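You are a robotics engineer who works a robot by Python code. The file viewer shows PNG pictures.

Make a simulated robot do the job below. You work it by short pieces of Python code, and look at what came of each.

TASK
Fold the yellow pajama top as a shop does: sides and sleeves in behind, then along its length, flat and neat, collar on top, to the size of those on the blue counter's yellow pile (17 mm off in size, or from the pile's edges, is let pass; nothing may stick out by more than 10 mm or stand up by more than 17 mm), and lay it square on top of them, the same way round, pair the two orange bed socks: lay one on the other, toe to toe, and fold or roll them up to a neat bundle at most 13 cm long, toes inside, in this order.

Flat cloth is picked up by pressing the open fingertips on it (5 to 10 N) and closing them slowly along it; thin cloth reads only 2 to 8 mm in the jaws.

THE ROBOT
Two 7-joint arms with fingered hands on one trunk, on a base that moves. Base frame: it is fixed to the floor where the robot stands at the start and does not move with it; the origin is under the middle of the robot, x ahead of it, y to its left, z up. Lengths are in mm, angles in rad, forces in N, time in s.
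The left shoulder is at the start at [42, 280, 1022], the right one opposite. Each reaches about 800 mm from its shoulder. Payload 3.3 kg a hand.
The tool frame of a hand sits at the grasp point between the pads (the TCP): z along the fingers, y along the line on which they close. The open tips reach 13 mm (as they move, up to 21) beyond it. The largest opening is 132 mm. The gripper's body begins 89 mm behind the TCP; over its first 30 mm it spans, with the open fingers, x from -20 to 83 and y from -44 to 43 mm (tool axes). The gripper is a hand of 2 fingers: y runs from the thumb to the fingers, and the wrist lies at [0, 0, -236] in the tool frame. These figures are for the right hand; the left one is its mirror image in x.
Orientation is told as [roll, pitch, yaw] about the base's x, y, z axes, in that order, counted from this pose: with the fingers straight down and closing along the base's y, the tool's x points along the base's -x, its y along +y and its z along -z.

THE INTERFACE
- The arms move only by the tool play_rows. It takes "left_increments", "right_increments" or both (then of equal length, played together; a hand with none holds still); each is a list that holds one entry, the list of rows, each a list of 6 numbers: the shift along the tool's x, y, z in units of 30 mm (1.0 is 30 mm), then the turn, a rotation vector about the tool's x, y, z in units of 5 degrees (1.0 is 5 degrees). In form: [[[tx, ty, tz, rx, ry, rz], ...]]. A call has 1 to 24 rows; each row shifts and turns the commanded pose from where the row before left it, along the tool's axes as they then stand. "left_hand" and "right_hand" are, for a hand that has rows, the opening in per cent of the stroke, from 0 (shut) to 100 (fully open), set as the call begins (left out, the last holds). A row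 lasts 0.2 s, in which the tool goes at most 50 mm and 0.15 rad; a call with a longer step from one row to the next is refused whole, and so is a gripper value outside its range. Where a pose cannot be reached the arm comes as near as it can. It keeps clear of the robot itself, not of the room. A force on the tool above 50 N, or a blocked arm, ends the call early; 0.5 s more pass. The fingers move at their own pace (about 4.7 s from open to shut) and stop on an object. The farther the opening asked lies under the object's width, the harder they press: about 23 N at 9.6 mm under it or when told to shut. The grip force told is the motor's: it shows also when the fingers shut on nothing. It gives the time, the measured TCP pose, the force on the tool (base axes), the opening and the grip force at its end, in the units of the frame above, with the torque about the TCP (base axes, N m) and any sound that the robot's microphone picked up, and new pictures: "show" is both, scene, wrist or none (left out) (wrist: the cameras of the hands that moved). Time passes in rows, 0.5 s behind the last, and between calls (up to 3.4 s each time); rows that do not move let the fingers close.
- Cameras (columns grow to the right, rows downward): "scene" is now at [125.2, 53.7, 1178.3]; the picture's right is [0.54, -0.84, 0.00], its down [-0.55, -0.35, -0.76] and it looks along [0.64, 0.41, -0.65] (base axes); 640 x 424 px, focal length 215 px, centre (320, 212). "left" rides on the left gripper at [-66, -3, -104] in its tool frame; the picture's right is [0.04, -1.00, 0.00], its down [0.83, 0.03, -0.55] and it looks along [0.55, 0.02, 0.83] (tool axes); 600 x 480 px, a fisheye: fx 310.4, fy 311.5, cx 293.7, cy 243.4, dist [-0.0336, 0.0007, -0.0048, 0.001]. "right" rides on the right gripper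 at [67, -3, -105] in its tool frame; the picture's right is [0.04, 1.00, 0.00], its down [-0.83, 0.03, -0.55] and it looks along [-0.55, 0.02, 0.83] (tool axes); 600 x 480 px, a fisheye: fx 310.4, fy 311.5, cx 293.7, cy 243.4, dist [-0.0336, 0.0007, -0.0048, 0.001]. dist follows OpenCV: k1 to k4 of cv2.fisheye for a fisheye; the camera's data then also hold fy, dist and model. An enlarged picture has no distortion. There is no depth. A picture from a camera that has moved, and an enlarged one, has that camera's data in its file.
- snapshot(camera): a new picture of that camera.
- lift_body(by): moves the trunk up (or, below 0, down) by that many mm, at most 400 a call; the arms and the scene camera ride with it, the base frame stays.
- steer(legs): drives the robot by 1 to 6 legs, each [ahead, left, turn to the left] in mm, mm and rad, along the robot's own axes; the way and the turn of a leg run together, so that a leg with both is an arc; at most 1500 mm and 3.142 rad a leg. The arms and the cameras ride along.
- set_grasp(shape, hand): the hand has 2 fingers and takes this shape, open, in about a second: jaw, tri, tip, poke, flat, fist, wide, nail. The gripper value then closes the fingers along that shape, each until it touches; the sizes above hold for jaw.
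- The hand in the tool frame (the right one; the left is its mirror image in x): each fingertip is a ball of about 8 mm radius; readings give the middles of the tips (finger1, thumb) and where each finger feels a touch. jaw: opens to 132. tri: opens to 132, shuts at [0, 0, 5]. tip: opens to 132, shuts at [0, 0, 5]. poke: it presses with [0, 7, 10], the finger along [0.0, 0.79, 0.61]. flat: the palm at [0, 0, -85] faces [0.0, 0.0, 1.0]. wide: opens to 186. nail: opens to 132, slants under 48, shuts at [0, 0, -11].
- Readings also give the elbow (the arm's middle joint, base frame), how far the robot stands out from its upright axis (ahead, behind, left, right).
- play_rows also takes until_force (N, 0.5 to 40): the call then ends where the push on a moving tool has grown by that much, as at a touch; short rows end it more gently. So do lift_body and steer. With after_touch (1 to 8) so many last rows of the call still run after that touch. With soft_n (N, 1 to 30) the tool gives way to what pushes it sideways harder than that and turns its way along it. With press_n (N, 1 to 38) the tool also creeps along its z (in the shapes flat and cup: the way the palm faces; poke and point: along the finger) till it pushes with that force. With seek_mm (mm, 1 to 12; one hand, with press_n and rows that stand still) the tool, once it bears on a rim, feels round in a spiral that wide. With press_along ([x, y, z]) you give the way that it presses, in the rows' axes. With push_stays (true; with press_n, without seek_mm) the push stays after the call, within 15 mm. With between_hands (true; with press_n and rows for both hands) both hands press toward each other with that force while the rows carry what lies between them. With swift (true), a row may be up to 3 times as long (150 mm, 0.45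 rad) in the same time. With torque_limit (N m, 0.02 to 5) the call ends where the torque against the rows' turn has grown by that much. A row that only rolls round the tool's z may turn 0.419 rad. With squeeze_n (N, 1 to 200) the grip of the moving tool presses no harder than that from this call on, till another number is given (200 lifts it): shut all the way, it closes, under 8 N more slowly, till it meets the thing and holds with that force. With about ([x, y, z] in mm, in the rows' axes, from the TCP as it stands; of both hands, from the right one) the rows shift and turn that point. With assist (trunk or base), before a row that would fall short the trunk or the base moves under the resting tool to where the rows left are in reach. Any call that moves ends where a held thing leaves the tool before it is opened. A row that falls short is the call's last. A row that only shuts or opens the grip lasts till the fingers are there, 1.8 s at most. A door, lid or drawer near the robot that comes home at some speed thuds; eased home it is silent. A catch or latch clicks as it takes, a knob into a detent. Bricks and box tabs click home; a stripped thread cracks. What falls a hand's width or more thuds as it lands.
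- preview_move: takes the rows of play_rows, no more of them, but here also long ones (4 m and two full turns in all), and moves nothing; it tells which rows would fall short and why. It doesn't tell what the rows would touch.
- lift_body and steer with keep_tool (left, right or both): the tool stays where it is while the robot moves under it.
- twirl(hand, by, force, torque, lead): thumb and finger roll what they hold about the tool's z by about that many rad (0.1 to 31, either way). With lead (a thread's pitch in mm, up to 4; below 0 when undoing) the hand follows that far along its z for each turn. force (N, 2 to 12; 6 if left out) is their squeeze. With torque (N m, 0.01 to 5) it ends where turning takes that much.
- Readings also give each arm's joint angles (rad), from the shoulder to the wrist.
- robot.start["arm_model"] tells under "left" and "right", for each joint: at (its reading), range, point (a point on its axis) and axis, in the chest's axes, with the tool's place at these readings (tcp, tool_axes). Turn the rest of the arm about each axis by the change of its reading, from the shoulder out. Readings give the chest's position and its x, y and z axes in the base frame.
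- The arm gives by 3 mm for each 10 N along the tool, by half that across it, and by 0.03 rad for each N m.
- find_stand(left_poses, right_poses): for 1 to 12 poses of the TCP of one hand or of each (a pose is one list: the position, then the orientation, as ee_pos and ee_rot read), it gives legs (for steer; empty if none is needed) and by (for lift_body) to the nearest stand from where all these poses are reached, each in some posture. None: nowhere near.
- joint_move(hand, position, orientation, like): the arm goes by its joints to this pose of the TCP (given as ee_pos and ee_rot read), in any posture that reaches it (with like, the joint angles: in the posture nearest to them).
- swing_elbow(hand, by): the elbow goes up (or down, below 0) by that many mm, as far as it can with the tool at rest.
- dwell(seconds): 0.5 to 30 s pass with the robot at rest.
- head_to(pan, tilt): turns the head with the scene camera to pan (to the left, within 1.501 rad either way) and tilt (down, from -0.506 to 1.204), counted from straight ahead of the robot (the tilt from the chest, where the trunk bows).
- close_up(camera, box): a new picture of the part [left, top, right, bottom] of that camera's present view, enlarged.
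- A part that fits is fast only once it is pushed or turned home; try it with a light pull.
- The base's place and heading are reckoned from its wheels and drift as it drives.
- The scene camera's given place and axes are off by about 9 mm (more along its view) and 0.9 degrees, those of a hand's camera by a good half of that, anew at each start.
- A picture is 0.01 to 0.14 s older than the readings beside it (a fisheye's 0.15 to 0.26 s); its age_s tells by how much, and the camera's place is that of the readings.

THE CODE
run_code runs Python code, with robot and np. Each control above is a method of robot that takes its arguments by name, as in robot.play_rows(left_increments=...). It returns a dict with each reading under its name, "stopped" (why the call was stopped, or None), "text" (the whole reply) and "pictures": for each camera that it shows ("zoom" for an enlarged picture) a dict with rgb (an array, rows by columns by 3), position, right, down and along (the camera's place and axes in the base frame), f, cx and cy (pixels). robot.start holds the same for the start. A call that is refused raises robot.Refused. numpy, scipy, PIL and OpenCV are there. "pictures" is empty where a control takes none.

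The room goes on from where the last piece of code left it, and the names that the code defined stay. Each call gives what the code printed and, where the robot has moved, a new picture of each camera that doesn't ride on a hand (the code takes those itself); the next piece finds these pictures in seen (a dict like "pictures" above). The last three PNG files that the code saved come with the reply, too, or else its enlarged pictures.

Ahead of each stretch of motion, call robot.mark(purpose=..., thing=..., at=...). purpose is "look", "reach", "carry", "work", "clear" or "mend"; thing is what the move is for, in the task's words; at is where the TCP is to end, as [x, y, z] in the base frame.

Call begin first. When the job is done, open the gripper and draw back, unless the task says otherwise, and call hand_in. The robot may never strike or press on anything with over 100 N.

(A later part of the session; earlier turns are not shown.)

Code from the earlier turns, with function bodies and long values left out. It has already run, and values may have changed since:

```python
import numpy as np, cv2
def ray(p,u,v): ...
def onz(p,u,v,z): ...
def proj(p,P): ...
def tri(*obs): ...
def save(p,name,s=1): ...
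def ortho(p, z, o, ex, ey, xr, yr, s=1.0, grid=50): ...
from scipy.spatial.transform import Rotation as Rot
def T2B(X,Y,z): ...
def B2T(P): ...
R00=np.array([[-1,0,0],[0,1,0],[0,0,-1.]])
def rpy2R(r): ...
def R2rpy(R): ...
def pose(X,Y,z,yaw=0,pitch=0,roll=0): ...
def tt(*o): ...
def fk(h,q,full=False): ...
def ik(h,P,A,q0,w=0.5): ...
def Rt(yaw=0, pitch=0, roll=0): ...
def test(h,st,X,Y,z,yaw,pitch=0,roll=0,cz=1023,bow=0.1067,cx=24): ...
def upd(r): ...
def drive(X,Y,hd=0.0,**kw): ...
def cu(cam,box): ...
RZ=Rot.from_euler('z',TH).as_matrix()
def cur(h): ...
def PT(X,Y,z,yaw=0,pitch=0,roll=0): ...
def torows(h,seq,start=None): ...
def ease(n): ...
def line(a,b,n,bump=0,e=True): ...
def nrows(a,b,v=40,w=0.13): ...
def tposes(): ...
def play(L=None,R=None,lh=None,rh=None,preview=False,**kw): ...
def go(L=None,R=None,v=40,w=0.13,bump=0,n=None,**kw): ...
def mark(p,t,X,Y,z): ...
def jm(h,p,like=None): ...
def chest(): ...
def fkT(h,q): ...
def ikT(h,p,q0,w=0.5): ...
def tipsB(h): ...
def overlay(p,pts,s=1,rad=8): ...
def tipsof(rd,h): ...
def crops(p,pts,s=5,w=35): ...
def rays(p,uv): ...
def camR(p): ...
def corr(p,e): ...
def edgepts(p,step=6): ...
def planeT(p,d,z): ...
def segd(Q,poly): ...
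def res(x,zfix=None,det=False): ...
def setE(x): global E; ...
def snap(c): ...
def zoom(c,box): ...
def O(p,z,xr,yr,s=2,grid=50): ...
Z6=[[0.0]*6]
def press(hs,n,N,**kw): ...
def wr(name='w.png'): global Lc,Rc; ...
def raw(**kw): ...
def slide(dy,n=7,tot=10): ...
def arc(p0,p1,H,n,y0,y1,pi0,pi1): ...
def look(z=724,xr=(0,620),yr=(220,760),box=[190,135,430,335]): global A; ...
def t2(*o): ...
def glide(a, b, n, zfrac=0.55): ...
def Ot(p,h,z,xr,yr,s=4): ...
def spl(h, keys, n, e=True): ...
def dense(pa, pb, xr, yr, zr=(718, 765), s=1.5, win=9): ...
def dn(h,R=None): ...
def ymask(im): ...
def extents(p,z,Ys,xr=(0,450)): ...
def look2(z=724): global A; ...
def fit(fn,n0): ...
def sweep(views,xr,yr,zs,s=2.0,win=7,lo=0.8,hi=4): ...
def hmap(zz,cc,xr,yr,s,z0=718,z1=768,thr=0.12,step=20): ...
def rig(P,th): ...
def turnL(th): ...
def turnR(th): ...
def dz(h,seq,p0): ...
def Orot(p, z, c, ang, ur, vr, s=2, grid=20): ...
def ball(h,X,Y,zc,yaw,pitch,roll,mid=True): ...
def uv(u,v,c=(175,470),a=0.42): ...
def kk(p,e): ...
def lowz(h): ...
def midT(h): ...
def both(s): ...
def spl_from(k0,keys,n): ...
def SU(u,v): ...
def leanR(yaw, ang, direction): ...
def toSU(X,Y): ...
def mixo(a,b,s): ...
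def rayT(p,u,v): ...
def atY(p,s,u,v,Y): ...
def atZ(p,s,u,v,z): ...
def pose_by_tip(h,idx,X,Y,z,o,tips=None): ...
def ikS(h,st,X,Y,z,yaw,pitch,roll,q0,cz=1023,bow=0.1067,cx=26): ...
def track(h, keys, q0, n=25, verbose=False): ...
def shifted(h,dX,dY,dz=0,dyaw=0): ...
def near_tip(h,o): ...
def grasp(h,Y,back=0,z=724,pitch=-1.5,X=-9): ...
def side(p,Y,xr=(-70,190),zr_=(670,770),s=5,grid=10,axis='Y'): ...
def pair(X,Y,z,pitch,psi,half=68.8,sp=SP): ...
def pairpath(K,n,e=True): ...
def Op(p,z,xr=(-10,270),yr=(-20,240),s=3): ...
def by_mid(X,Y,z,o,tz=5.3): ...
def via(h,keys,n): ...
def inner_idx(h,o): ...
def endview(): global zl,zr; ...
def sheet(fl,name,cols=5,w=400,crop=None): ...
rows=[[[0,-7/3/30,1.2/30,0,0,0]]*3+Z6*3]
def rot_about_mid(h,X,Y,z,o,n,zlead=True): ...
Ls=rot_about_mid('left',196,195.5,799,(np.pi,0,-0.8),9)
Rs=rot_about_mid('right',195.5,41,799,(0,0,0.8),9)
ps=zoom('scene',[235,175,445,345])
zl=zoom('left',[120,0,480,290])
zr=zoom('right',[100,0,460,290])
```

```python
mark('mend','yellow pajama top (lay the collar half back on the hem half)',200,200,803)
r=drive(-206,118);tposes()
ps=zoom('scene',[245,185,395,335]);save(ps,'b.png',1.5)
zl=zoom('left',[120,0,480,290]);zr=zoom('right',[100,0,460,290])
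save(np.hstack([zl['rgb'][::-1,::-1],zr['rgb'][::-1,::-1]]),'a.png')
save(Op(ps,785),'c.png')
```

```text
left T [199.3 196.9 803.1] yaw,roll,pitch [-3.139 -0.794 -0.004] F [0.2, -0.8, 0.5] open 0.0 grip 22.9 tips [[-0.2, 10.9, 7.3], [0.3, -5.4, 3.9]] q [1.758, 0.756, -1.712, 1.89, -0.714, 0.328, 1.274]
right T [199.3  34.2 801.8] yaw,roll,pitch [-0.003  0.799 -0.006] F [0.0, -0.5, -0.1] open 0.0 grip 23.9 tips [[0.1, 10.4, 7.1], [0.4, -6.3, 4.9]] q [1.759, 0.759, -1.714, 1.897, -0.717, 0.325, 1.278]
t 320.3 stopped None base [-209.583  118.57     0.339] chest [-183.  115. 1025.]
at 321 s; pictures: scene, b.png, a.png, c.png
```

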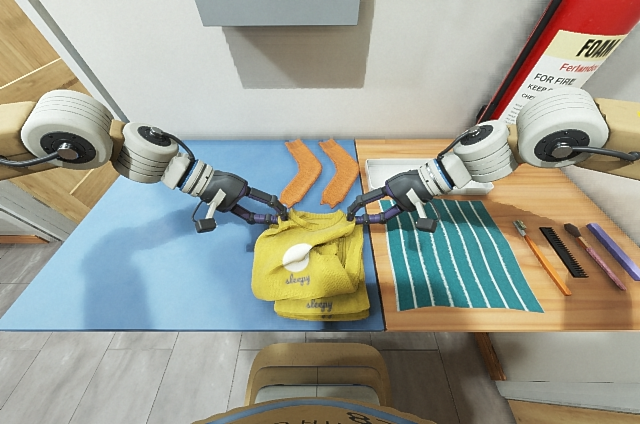

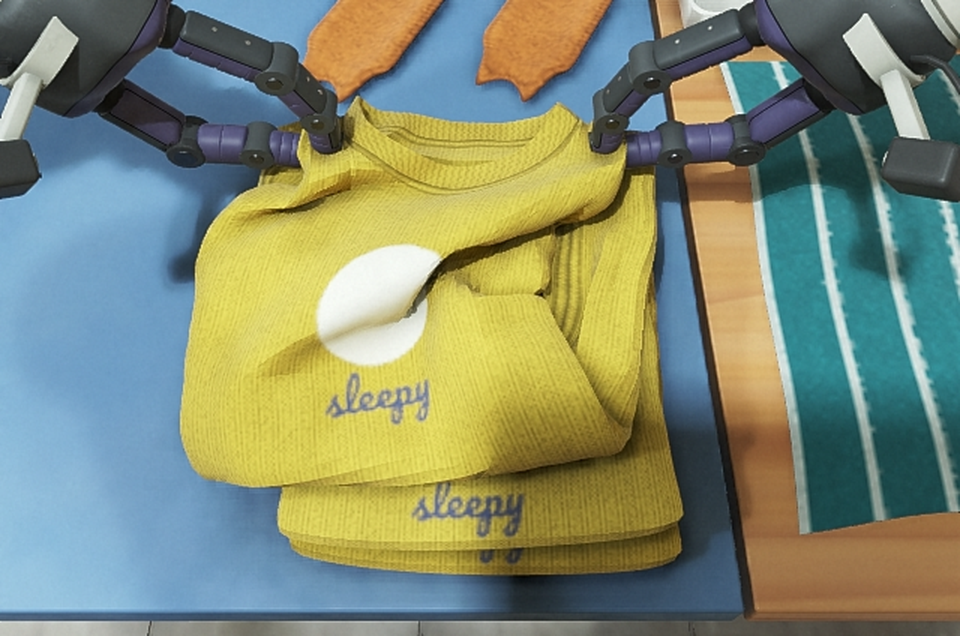

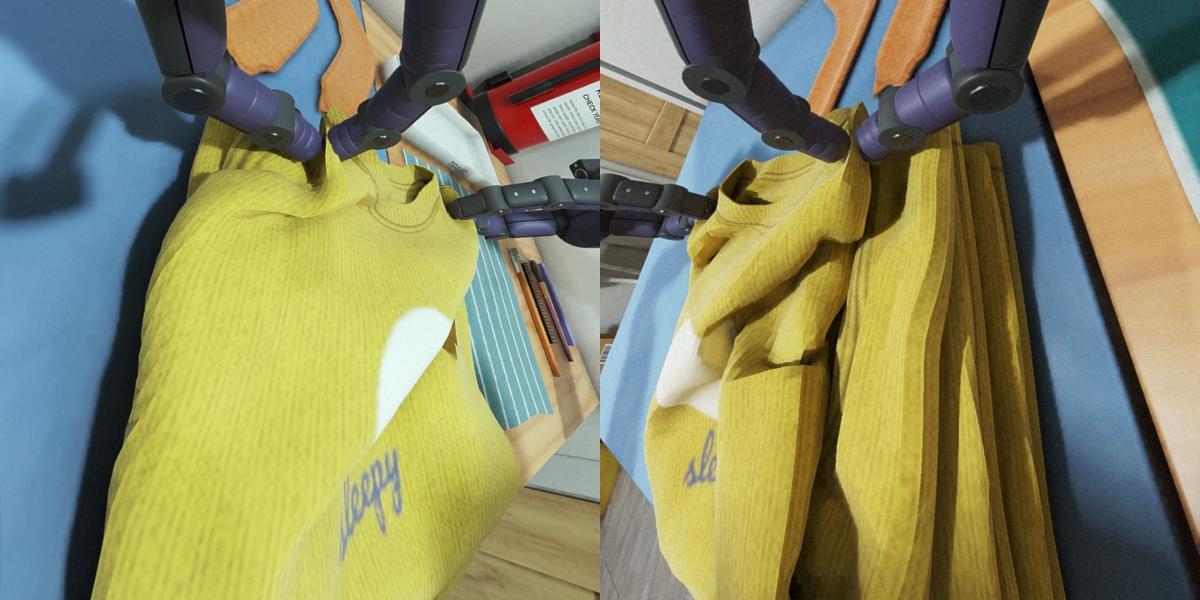

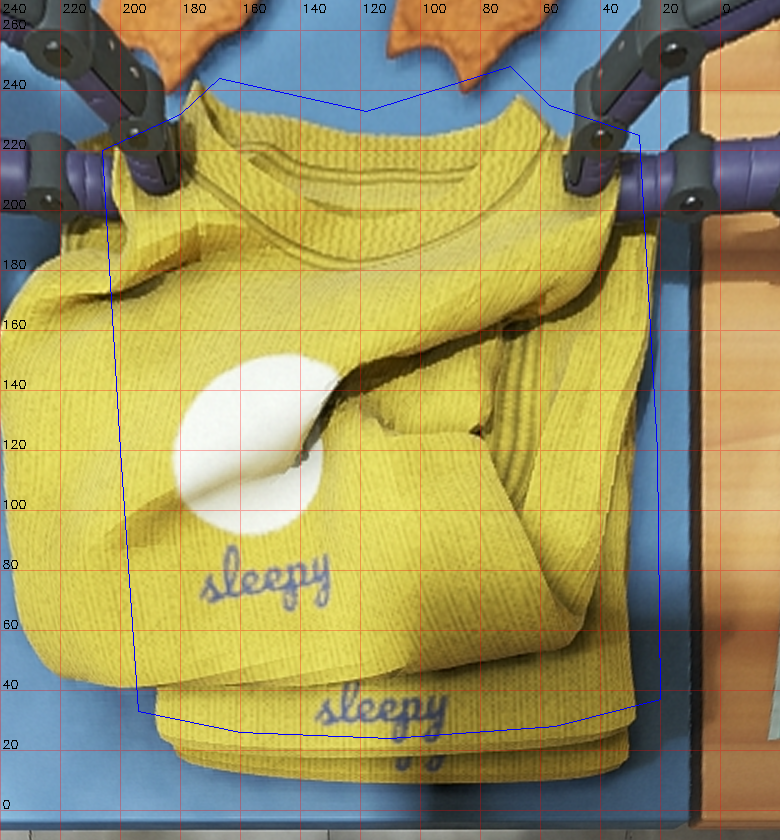

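```python
zl=zoom('left',[270,120,470,290]);zr=zoom('right',[110,120,310,290]);ps=zoom('scene',[250,195,390,275])
save(np.hstack([zl['rgb'][::-1,::-1],zr['rgb'][::-1,::-1]]),'a.png')
a=Ot(zl,'left',772,(140,250),(160,250),6);b=Ot(zr,'right',772,(140,250),(-10,80),6)
c=O(ps,772,(140,250),(160,250),6,20);d=O(ps,772,(140,250),(-10,80),6,20)
save(np.hstack([a,c,d,b]),'b.png')
print(B2T(zl['position']),B2T(zr['position']),B2T(ps['position']))
```

```text
[129.79769381 285.65603423 881.05851491] [136.07678861 -45.43301439 873.08749106] [ -63.85038299  109.84849897 1164.65515191]
at 321 s; pictures: a.png
```

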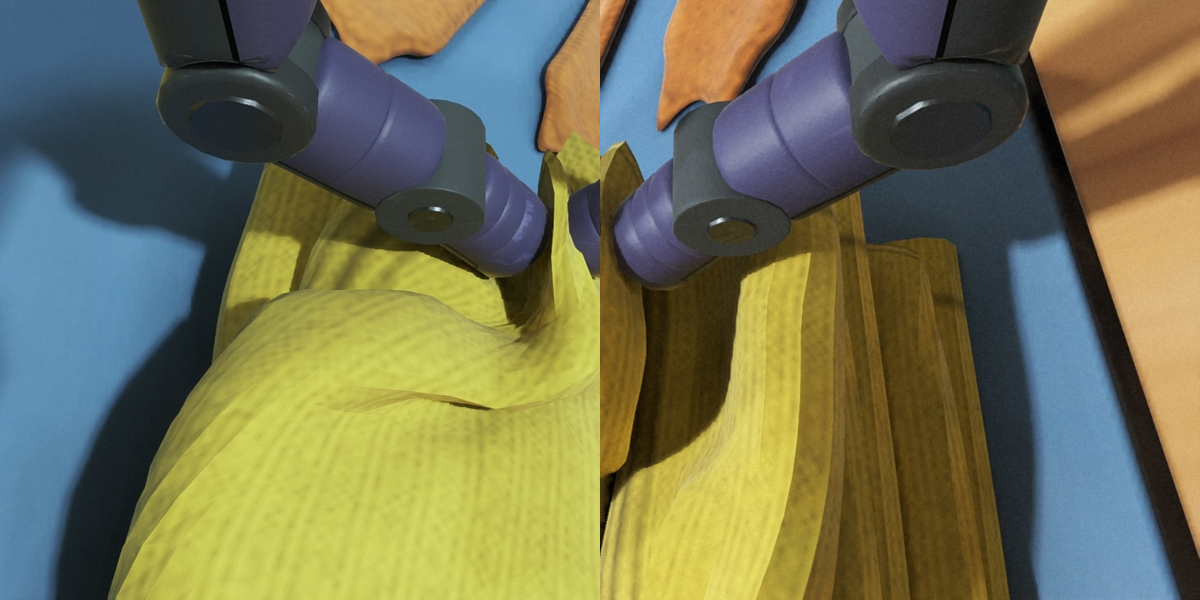

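View /workdir/runs/start0/b.png

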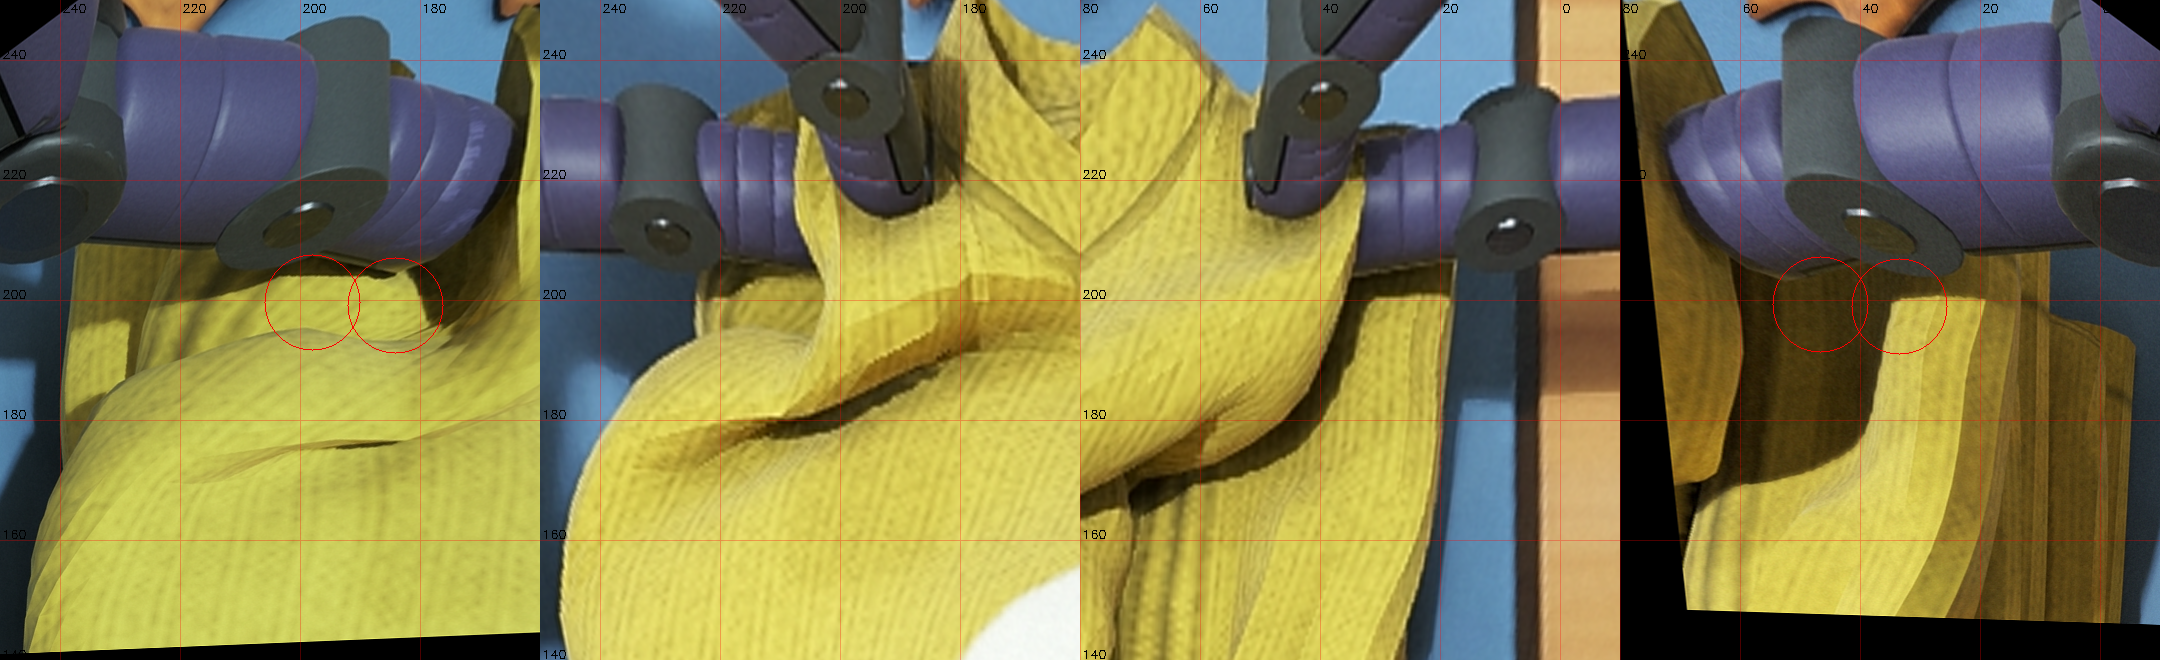

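```python
def midspl(h,keys,n,e=True):
    # keys: (X,Y,z of the middle between the tips, yaw,pitch,roll, time)
    P,R=cur(h);eu=Rot.from_matrix(RZ.T@R@R00.T).as_euler('zxy');k0=list(B2T(P+R@np.array([0,0,5.3])))+[eu[0],eu[2],eu[1]]
    k0[3]+=2*np.pi*np.round((keys[0][3]-k0[3])/(2*np.pi))
    K=np.array([k0]+[list(k_[:6]) for k_ in keys],float);t=np.r_[0,[k_[6] for k_ in keys]]
    from scipy.interpolate import PchipInterpolator
    cs=PchipInterpolator(t/t[-1],K)
    return [by_mid(*cs(s)[:3],tuple(cs(s)[3:])) for s in (ease(n) if e else np.arange(1,n+1)/n)]
mark('mend','yellow pajama top (grip hem and shoulders together)',202,216,775)
Ls=midspl('left',[(199,196,800,np.pi,0,-0.82,2),(200,224,790,np.pi,0,-0.85,7),(202,226,776,np.pi,0,-0.85,11),(203,213,770,np.pi,0,-0.85,15)],15,False)
Rs=midspl('right',[(199,38,799,0,0,0.82,2),(200,20,797,0,0,0.85,7),(202,21,786,0,0,0.85,11),(203,29,782,0,0,0.85,15)],15,False)
r=play(Ls,Rs,lh=46,rh=36)
print([B2T(t).round(1) for h in('left','right') for t in tipsB(h)])
zl=zoom('left',[150,60,470,310]);zr=zoom('right',[110,60,430,310]);ps=zoom('scene',[240,190,400,300])
save(np.hstack([zl['rgb'][::-1,::-1],zr['rgb'][::-1,::-1]]),'a.png');save(ps,'b.png',1.5)
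```

```text
left T [203.7 219.6 773.1] yaw,roll,pitch [-3.139 -0.85   0.   ] F [-0.5, -0.1, 0.6] open 61.2 grip 0.0 tips [[-0.6, 39.0, 4.4], [0.3, -39.3, 4.9]] q [1.656, 0.815, -1.726, 1.845, -0.656, 0.358, 1.147]
right T [203.4  28.  785.6] yaw,roll,pitch [-0.003  0.847 -0.   ] F [0.0, -0.2, 0.6] open 48.6 grip 0.0 tips [[0.0, 32.3, 4.8], [-0.9, -32.0, 4.5]] q [1.686, 0.806, -1.717, 1.866, -0.667, 0.349, 1.192]
t 324.2 stopped None base [-209.583  118.57     0.339] chest [-182.  120. 1025.]
["left joints allow a turn about the tool's z of: [4.363, -1.92]", "right joints allow a turn about the tool's z of: [1.92, -4.363]"]
[array([203.2, 190.6, 799.5]), array([203.9, 241.9, 740.3]), array([203.5,  53. , 806.6]), array([204.2,  10.2, 758.6])]
at 324 s; pictures: scene, a.png, b.png
```

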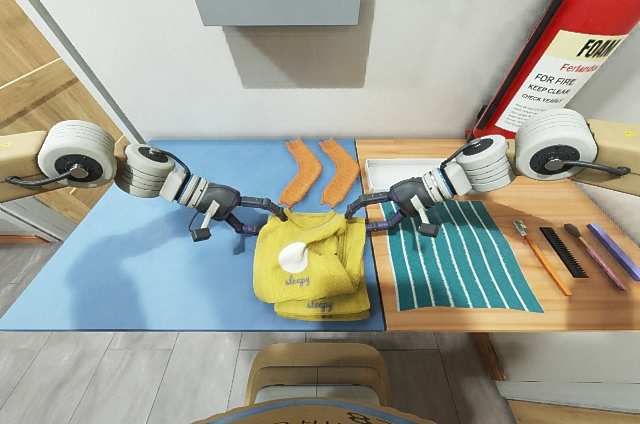

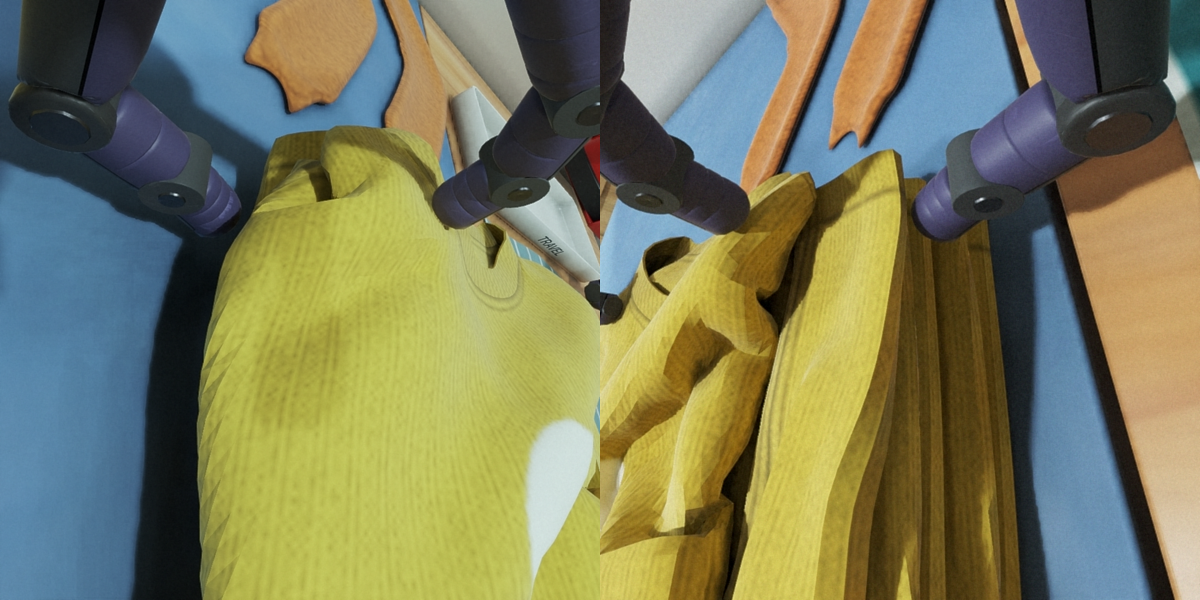

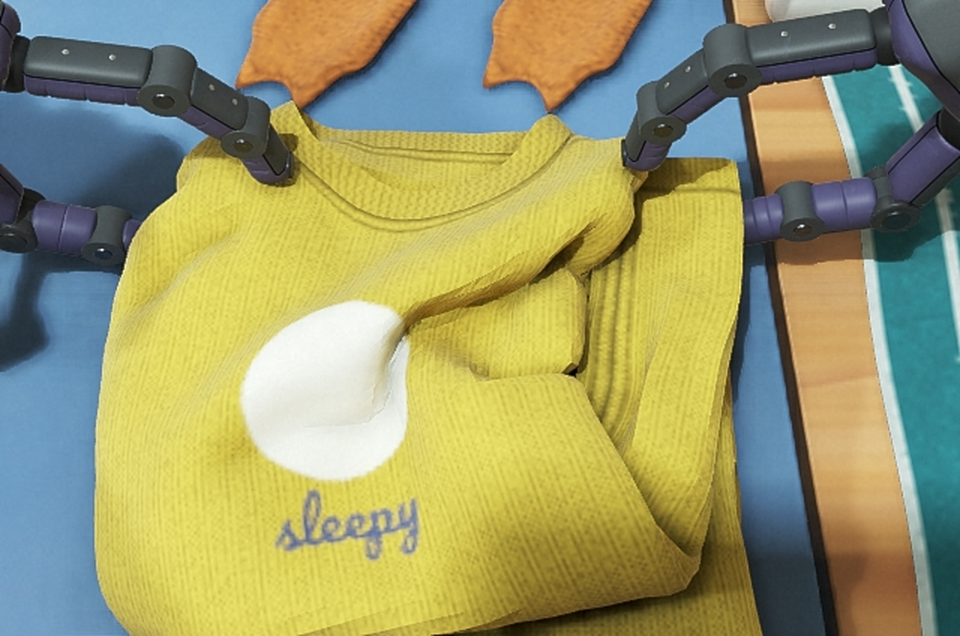

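```python
a=Ot(zl,'left',782,(150,250),(160,250),5);b=Ot(zr,'right',782,(150,250),(0,90),5)
c=O(ps,782,(150,250),(160,250),5,20);d=O(ps,782,(150,250),(0,90),5,20)
save(np.vstack([np.hstack([a,b]),np.hstack([c,d])]),'a.png')
```

```text
at 324 s; pictures: a.png
```

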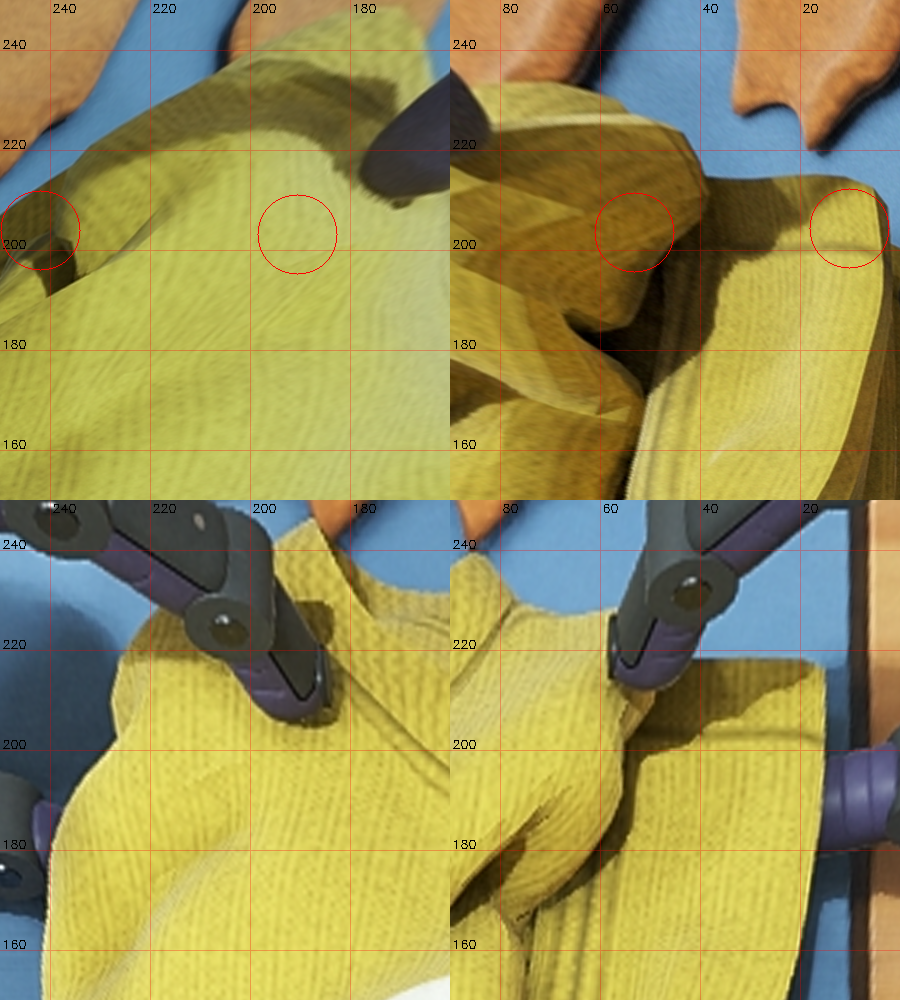

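```python
Ls=midspl('left',[(207,215,770,np.pi,0,-0.85,1)],5)
Rs=midspl('right',[(205,39,781,0,0,0.62,3),(206,43,775.5,0,0,0.45,5)],5,False)
r=play(Ls,Rs,rh=44)
print([B2T(t).round(1) for h in('left','right') for t in tipsB(h)])
Ls=midspl('left',[(207,210,775,np.pi,0,-0.85,5),(207,205,779,np.pi,0,-0.85,10),(207,205,779,np.pi,0,-0.85,13)],13,False)
Rs=midspl('right',[(206,45,779.5,0,0,0.4,4),(206,48,779,0,0,0.5,10),(206,48,779,0,0,0.5,13)],13,False)
r=play(Ls,Rs,lh=0,rh=0)
print([B2T(t).round(1) for h in('left','right') for t in tipsB(h)])
zl=zoom('left',[150,60,470,310]);zr=zoom('right',[110,60,430,310]);ps=zoom('scene',[240,190,400,300])
save(np.hstack([zl['rgb'][::-1,::-1],zr['rgb'][::-1,::-1]]),'a.png');save(ps,'b.png',1.5)
```

```text
left T [207.5 219.3 773.1] yaw,roll,pitch [-3.139 -0.85   0.   ] F [-0.3, 0.1, 0.5] open 61.2 grip 0.1 tips [[-0.6, 39.0, 4.4], [0.3, -39.3, 4.9]] q [1.658, 0.805, -1.726, 1.827, -0.658, 0.365, 1.143]
right T [205.9  40.7 780.9] yaw,roll,pitch [0.006 0.447 0.002] F [-0.2, -0.5, 0.1] open 57.9 grip 0.1 tips [[0.8, 36.5, 5.3], [0.0, -36.7, 3.6]] q [1.894, 0.482, -1.758, 1.785, -1.0, 0.272, 1.395]
t 325.7 stopped None base [-209.583  118.57     0.339] chest [-182.  121. 1025.]
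["left joints allow a turn about the tool's z of: [4.363, -1.92]", "right joints allow a turn about the tool's z of: [1.745, -4.712]"]
[array([207. , 190.3, 799.5]), array([207.7, 241.6, 740.3]), array([205. ,  75.9, 791.9]), array([206.1,   9.2, 761.8])]
left T [206.4 208.5 783.1] yaw,roll,pitch [ 3.136e+00 -8.550e-01  2.000e-03] F [0.1, -0.7, 0.7] open 0.3 grip 22.6 tips [[-0.2, 9.1, 5.5], [0.9, -9.7, 4.6]] q [1.663, 0.784, -1.71, 1.834, -0.661, 0.356, 1.166]
right T [206.   45.  783.3] yaw,roll,pitch [-0.002  0.503  0.001] F [0.3, -0.6, 2.0] open 11.1 grip 4.4 tips [[0.6, 0.3, 4.3], [0.1, -23.0, 4.3]] q [1.876, 0.513, -1.761, 1.801, -0.942, 0.267, 1.391]
t 328.7 stopped None base [-209.489  118.537    0.339] chest [-182.  120. 1027.]
["left joints allow a turn about the tool's z of: [4.363, -1.92]", "right joints allow a turn about the tool's z of: [1.745, -4.712]"]
[array([206.2, 198.3, 786.4]), array([207.4, 211.4, 772.8]), array([205.4,  47.4, 779.7]), array([205.8,  26.9, 768.4])]
at 329 s; pictures: scene, a.png, b.png
```

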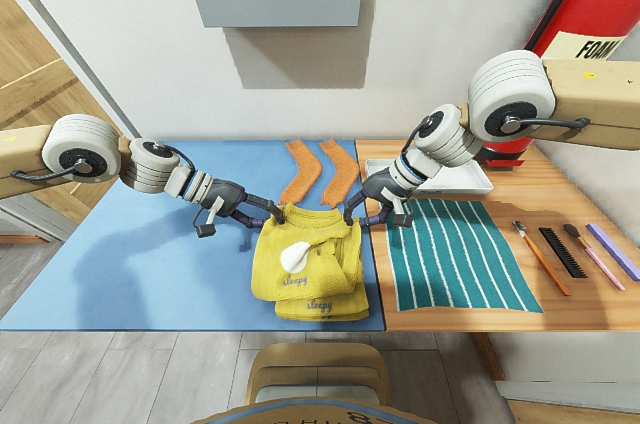

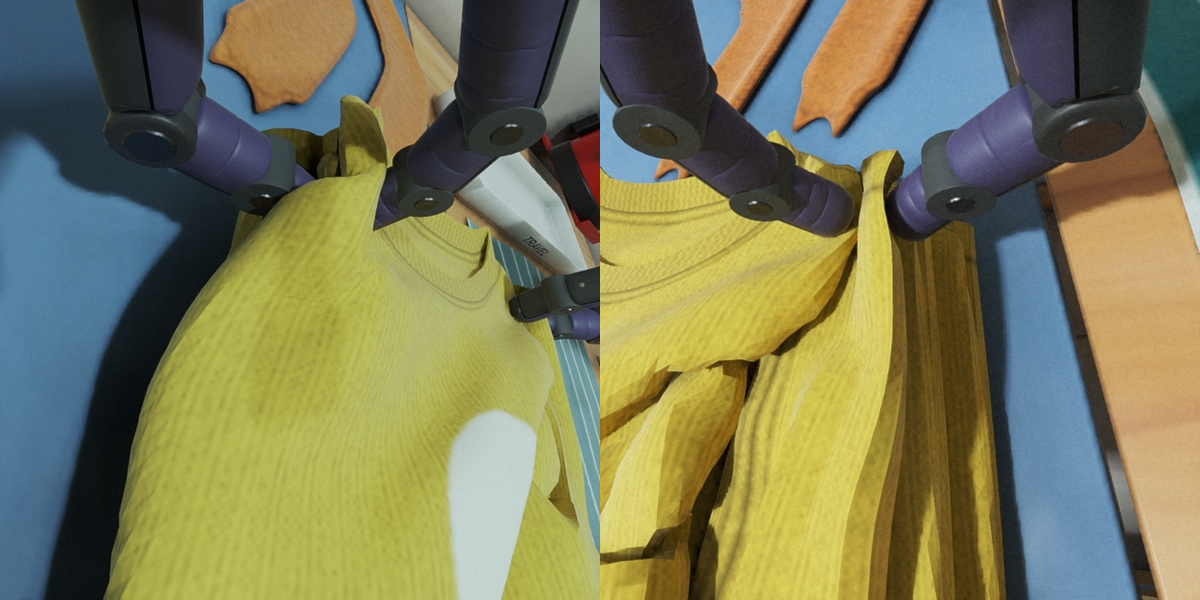

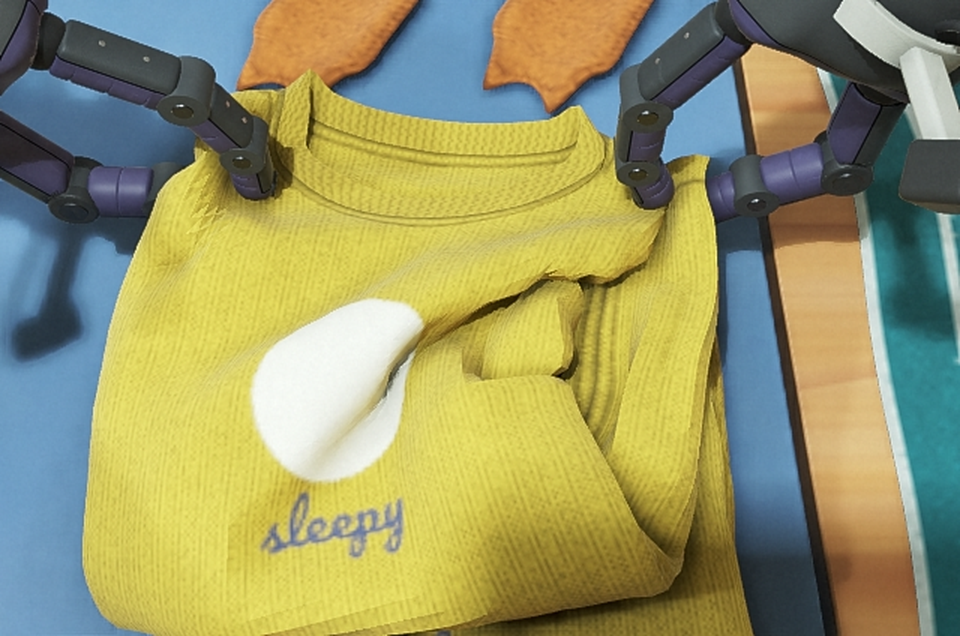

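```python
zl=zoom('left',[260,150,390,260]);zr=zoom('right',[220,150,350,260]);ps=zoom('scene',[250,200,310,250]);ps2=zoom('scene',[330,200,390,250])
save(np.hstack([zl['rgb'][::-1,::-1],zr['rgb'][::-1,::-1]]),'a.png');save(np.hstack([ps['rgb'],ps2['rgb']]),'b.png')
print(r['text'])
```

```text
time_s: 328.7
left_ee_pos: [540.9, 293.0, 783.1]
left_ee_rot: [0.855, 0.002, -2.808]
left_force: [0.1, -0.7, 0.7]
left_mean force: [-0.49, 0.81, 0.93]
left_torque: [0.05, 0.0, 0.01]
left_opening: 0.3
left_finger_force: 22.6
left_shape: jaw
left_fingertips: [[-0.2, 9.1, 5.5], [0.9, -9.7, 4.6]]
left_joint angles: [1.663, 0.784, -1.71, 1.834, -0.661, 0.356, 1.166]
left_elbow: [276.0, 601.0, 1020.0]
right_ee_pos: [594.5, 138.6, 783.3]
right_ee_rot: [0.503, 0.002, 0.335]
right_force: [0.3, -0.6, 2.0]
right_mean force: [0.77, -1.28, 2.92]
right_torque: [-0.05, -0.05, 0.01]
right_opening: 11.1
right_finger_force: 4.4
right_shape: jaw
right_fingertips: [[0.6, 0.3, 4.3], [0.1, -23.0, 4.3]]
right_touch: [-, [4.7, -25.1, 12.7]]
right_joint angles: [1.876, 0.513, -1.761, 1.801, -0.942, 0.267, 1.391]
right_elbow: [598.0, -203.0, 1075.0]
left joints allow a turn about the tool's z of: [4.363, -1.92]
right joints allow a turn about the tool's z of: [1.745, -4.712]
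trunk travel left (down, up): [-307.0, 454.0]
robot x, y, heading: [178.1, 70.6, 0.339]
stands out: [460.0, 300.0, 530.0, 460.0]
chest position: [203.3, 81.1, 1027.1]
chest axes: [[0.9378, 0.3308, -0.1055], [-0.3327, 0.943, -0.0002], [0.0994, 0.0353, 0.9944]]
head pan, tilt: [0.0, 0.901]
at 330 s; pictures: a.png, b.png
```

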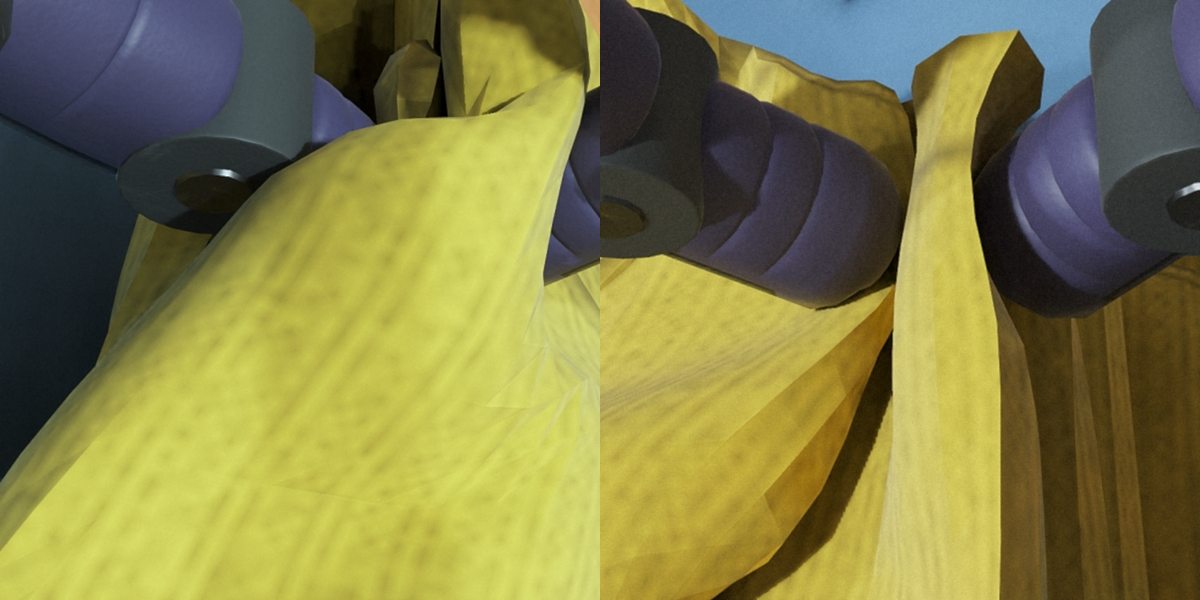

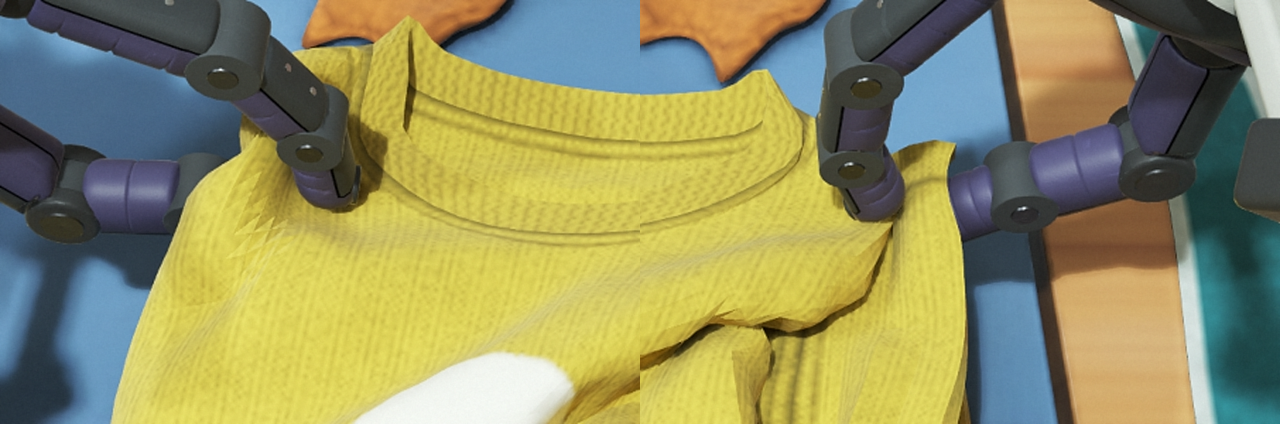

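```python
Rs=midspl('right',[(206,45,779,0,0,0.72,3),(206,48,780.5,0,0,0.98,7),(206,48,780.5,0,0,0.98,9)],9,False)
r=play(None,Rs)
print([B2T(t).round(1) for h in('left','right') for t in tipsB(h)])
mark('mend','yellow pajama top (lift it off the pile)',200,205,815)
Ls=midspl('left',[(204,204,812,np.pi,-0.1,-0.9,1)],5);Rs=midspl('right',[(204,49,812,0,-0.1,0.95,1)],5)
r=play(Ls,Rs)
zl=zoom('left',[150,60,470,310]);zr=zoom('right',[110,60,430,310]);ps=zoom('scene',[240,180,400,290])
save(np.hstack([zl['rgb'][::-1,::-1],zr['rgb'][::-1,::-1]]),'a.png');save(ps,'b.png',1.5)
```

```text
left T [206.5 208.7 783.3] yaw,roll,pitch [ 3.136e+00 -8.530e-01  2.000e-03] F [-0.9, 0.9, 0.8] open 0.3 grip 23.0 tips [[-0.2, 9.1, 5.5], [0.9, -9.7, 4.6]] q [1.665, 0.785, -1.71, 1.834, -0.661, 0.358, 1.166]
right T [206.2  42.7 783.4] yaw,roll,pitch [-0.007  0.977 -0.006] F [0.8, -1.9, 0.9] open 5.1 grip 20.5 tips [[0.0, -1.3, 4.1], [-0.9, -18.5, 3.0]] q [1.562, 0.817, -1.676, 1.826, -0.553, 0.38, 1.129]
t 331.8 stopped None base [-209.583  118.57     0.339] chest [-182.  120. 1027.]
["right joints allow a turn about the tool's z of: [1.92, -4.363]"]
[array([206.3, 198.6, 786.5]), array([207.5, 211.7, 773. ]), array([206.2,  45.4, 780. ]), array([207.1,  34.8, 766.4])]
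left T [203.8 208.5 815. ] yaw,roll,pitch [ 3.141 -0.899 -0.1  ] F [-0.4, 0.0, 0.1] open 0.3 grip 22.8 tips [[-0.2, 9.1, 5.5], [0.9, -9.7, 4.6]] q [1.717, 0.859, -1.693, 1.951, -0.616, 0.305, 1.176]
right T [203.8  45.6 815.4] yaw,roll,pitch [ 0.012  0.957 -0.093] F [-0.5, -0.4, 0.2] open 4.8 grip 23.0 tips [[0.0, -1.3, 4.1], [-0.9, -18.5, 3.0]] q [1.672, 0.85, -1.686, 1.943, -0.553, 0.307, 1.159]
t 333.3 stopped None base [-209.489  118.537    0.339] chest [-182.  120. 1024.]
["left joints allow a turn about the tool's z of: [4.363, -1.92]", "right joints allow a turn about the tool's z of: [1.92, -4.363]"]
at 333 s; pictures: scene, a.png, b.png
```

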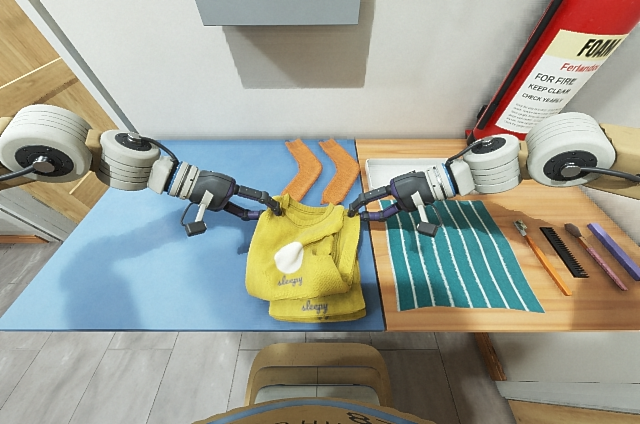

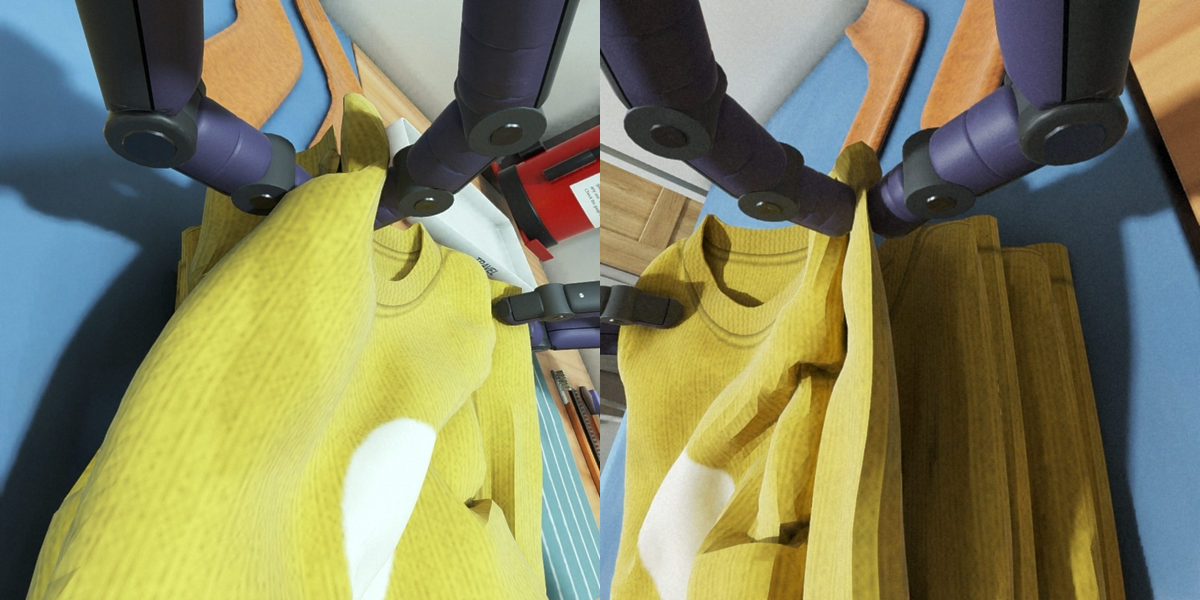

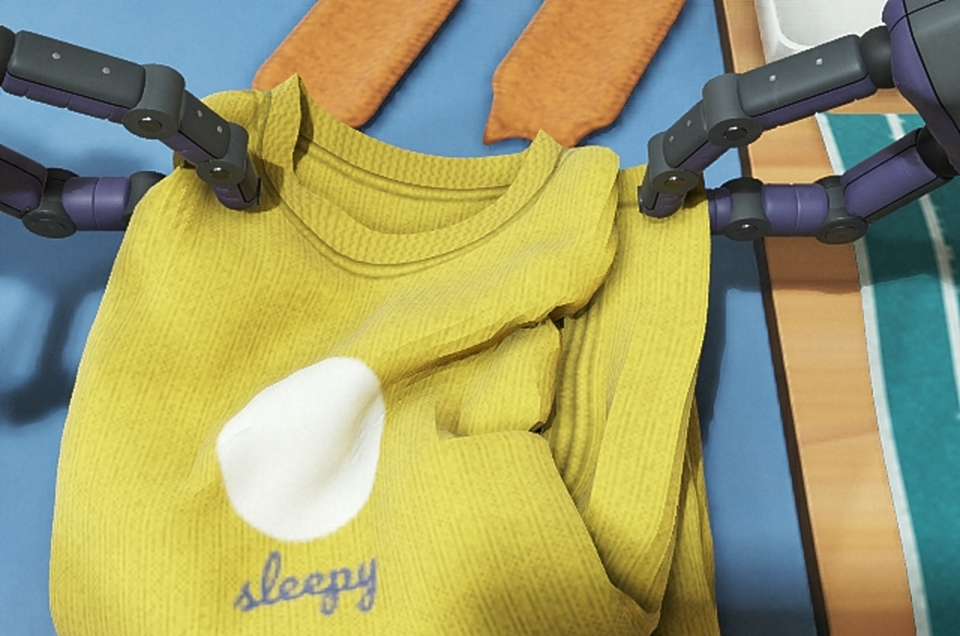

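```python
mark('mend','yellow pajama top (grip the right shoulder too)',206,60,786)
def tipspl(h,keys,n,e=False):
    # keys: (X,Y,z of mid, yaw,pitch,roll,t)
    return midspl(h,keys,n,e)
# down, thumb to about (206,36,773)
Ls=midspl('left',[(205,202,788,np.pi,0,-0.9,1)],4);Rs=midspl('right',[(206,43,790,0,0,1.15,1)],4)
r=play(Ls,Rs)
print([B2T(t).round(1) for h in('left','right') for t in tipsB(h)])
def thumbkey(Y,z,half,lean,t,X=206): return (X,Y+half*np.cos(lean),z+half*np.sin(lean),0,0,lean,t)
Rs=midspl('right',[thumbkey(35,773.5,27.5,1.2,7),thumbkey(36,773,27.5,0.75,11),thumbkey(37,773,27.5,0.3,16)],16,False)
r=play(None,Rs,rh=29.5)
print([B2T(t).round(1) for h in('left','right') for t in tipsB(h)])
zl=zoom('left',[150,60,470,310]);zr=zoom('right',[110,60,430,310]);ps=zoom('scene',[240,180,400,290])
save(np.hstack([zl['rgb'][::-1,::-1],zr['rgb'][::-1,::-1]]),'a.png');save(ps,'b.png',1.5)
```

```text
left T [204.4 205.5 790.9] yaw,roll,pitch [ 3.138e+00 -9.010e-01  3.000e-03] F [-0.2, 0.4, 0.8] open 0.3 grip 22.3 tips [[-0.2, 9.1, 5.5], [0.9, -9.7, 4.6]] q [1.665, 0.806, -1.707, 1.852, -0.621, 0.377, 1.18]
right T [205.4  37.8 791.5] yaw,roll,pitch [-0.005  1.145 -0.006] F [-0.2, -0.1, 0.5] open 4.8 grip 23.2 tips [[0.0, -1.3, 4.1], [-0.9, -18.5, 3.0]] q [1.48, 0.885, -1.681, 1.803, -0.386, 0.494, 1.079]
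t 334.7 stopped None base [-209.583  118.57     0.339] chest [-182.  120. 1024.]
["left joints allow a turn about the tool's z of: [4.363, -1.92]", "right joints allow a turn about the tool's z of: [2.094, -4.363]"]
[array([204.2, 195.5, 794.6]), array([205.3, 207.9, 780.4]), array([205.4,  41. , 788.6]), array([206.3,  32.9, 773.4])]
left T [204.5 206.4 791. ] yaw,roll,pitch [ 3.138e+00 -9.010e-01  3.000e-03] F [-0.1, 0.0, 0.9] open 0.3 grip 23.0 tips [[-0.2, 9.1, 5.5], [0.9, -9.7, 4.6]] q [1.667, 0.808, -1.707, 1.855, -0.623, 0.375, 1.182]
right T [206.1  62.4 786.8] yaw,roll,pitch [-0.004  0.305  0.004] F [-0.2, -0.3, 0.0] open 39.0 grip 0.0 tips [[-0.4, 27.5, 4.3], [-0.6, -27.8, 4.6]] q [1.981, 0.281, -1.792, 1.681, -1.087, 0.318, 1.491]
t 338.3 stopped None base [-209.583  118.57     0.339] chest [-182.  121. 1024.]
["right joints allow a turn about the tool's z of: [1.571, -4.712]"]
[array([204.3, 196.4, 794.7]), array([205.5, 208.8, 780.5]), array([206.7,  90. , 791. ]), array([206.6,  37.3, 774.1])]
at 338 s; pictures: scene, a.png, b.png
```

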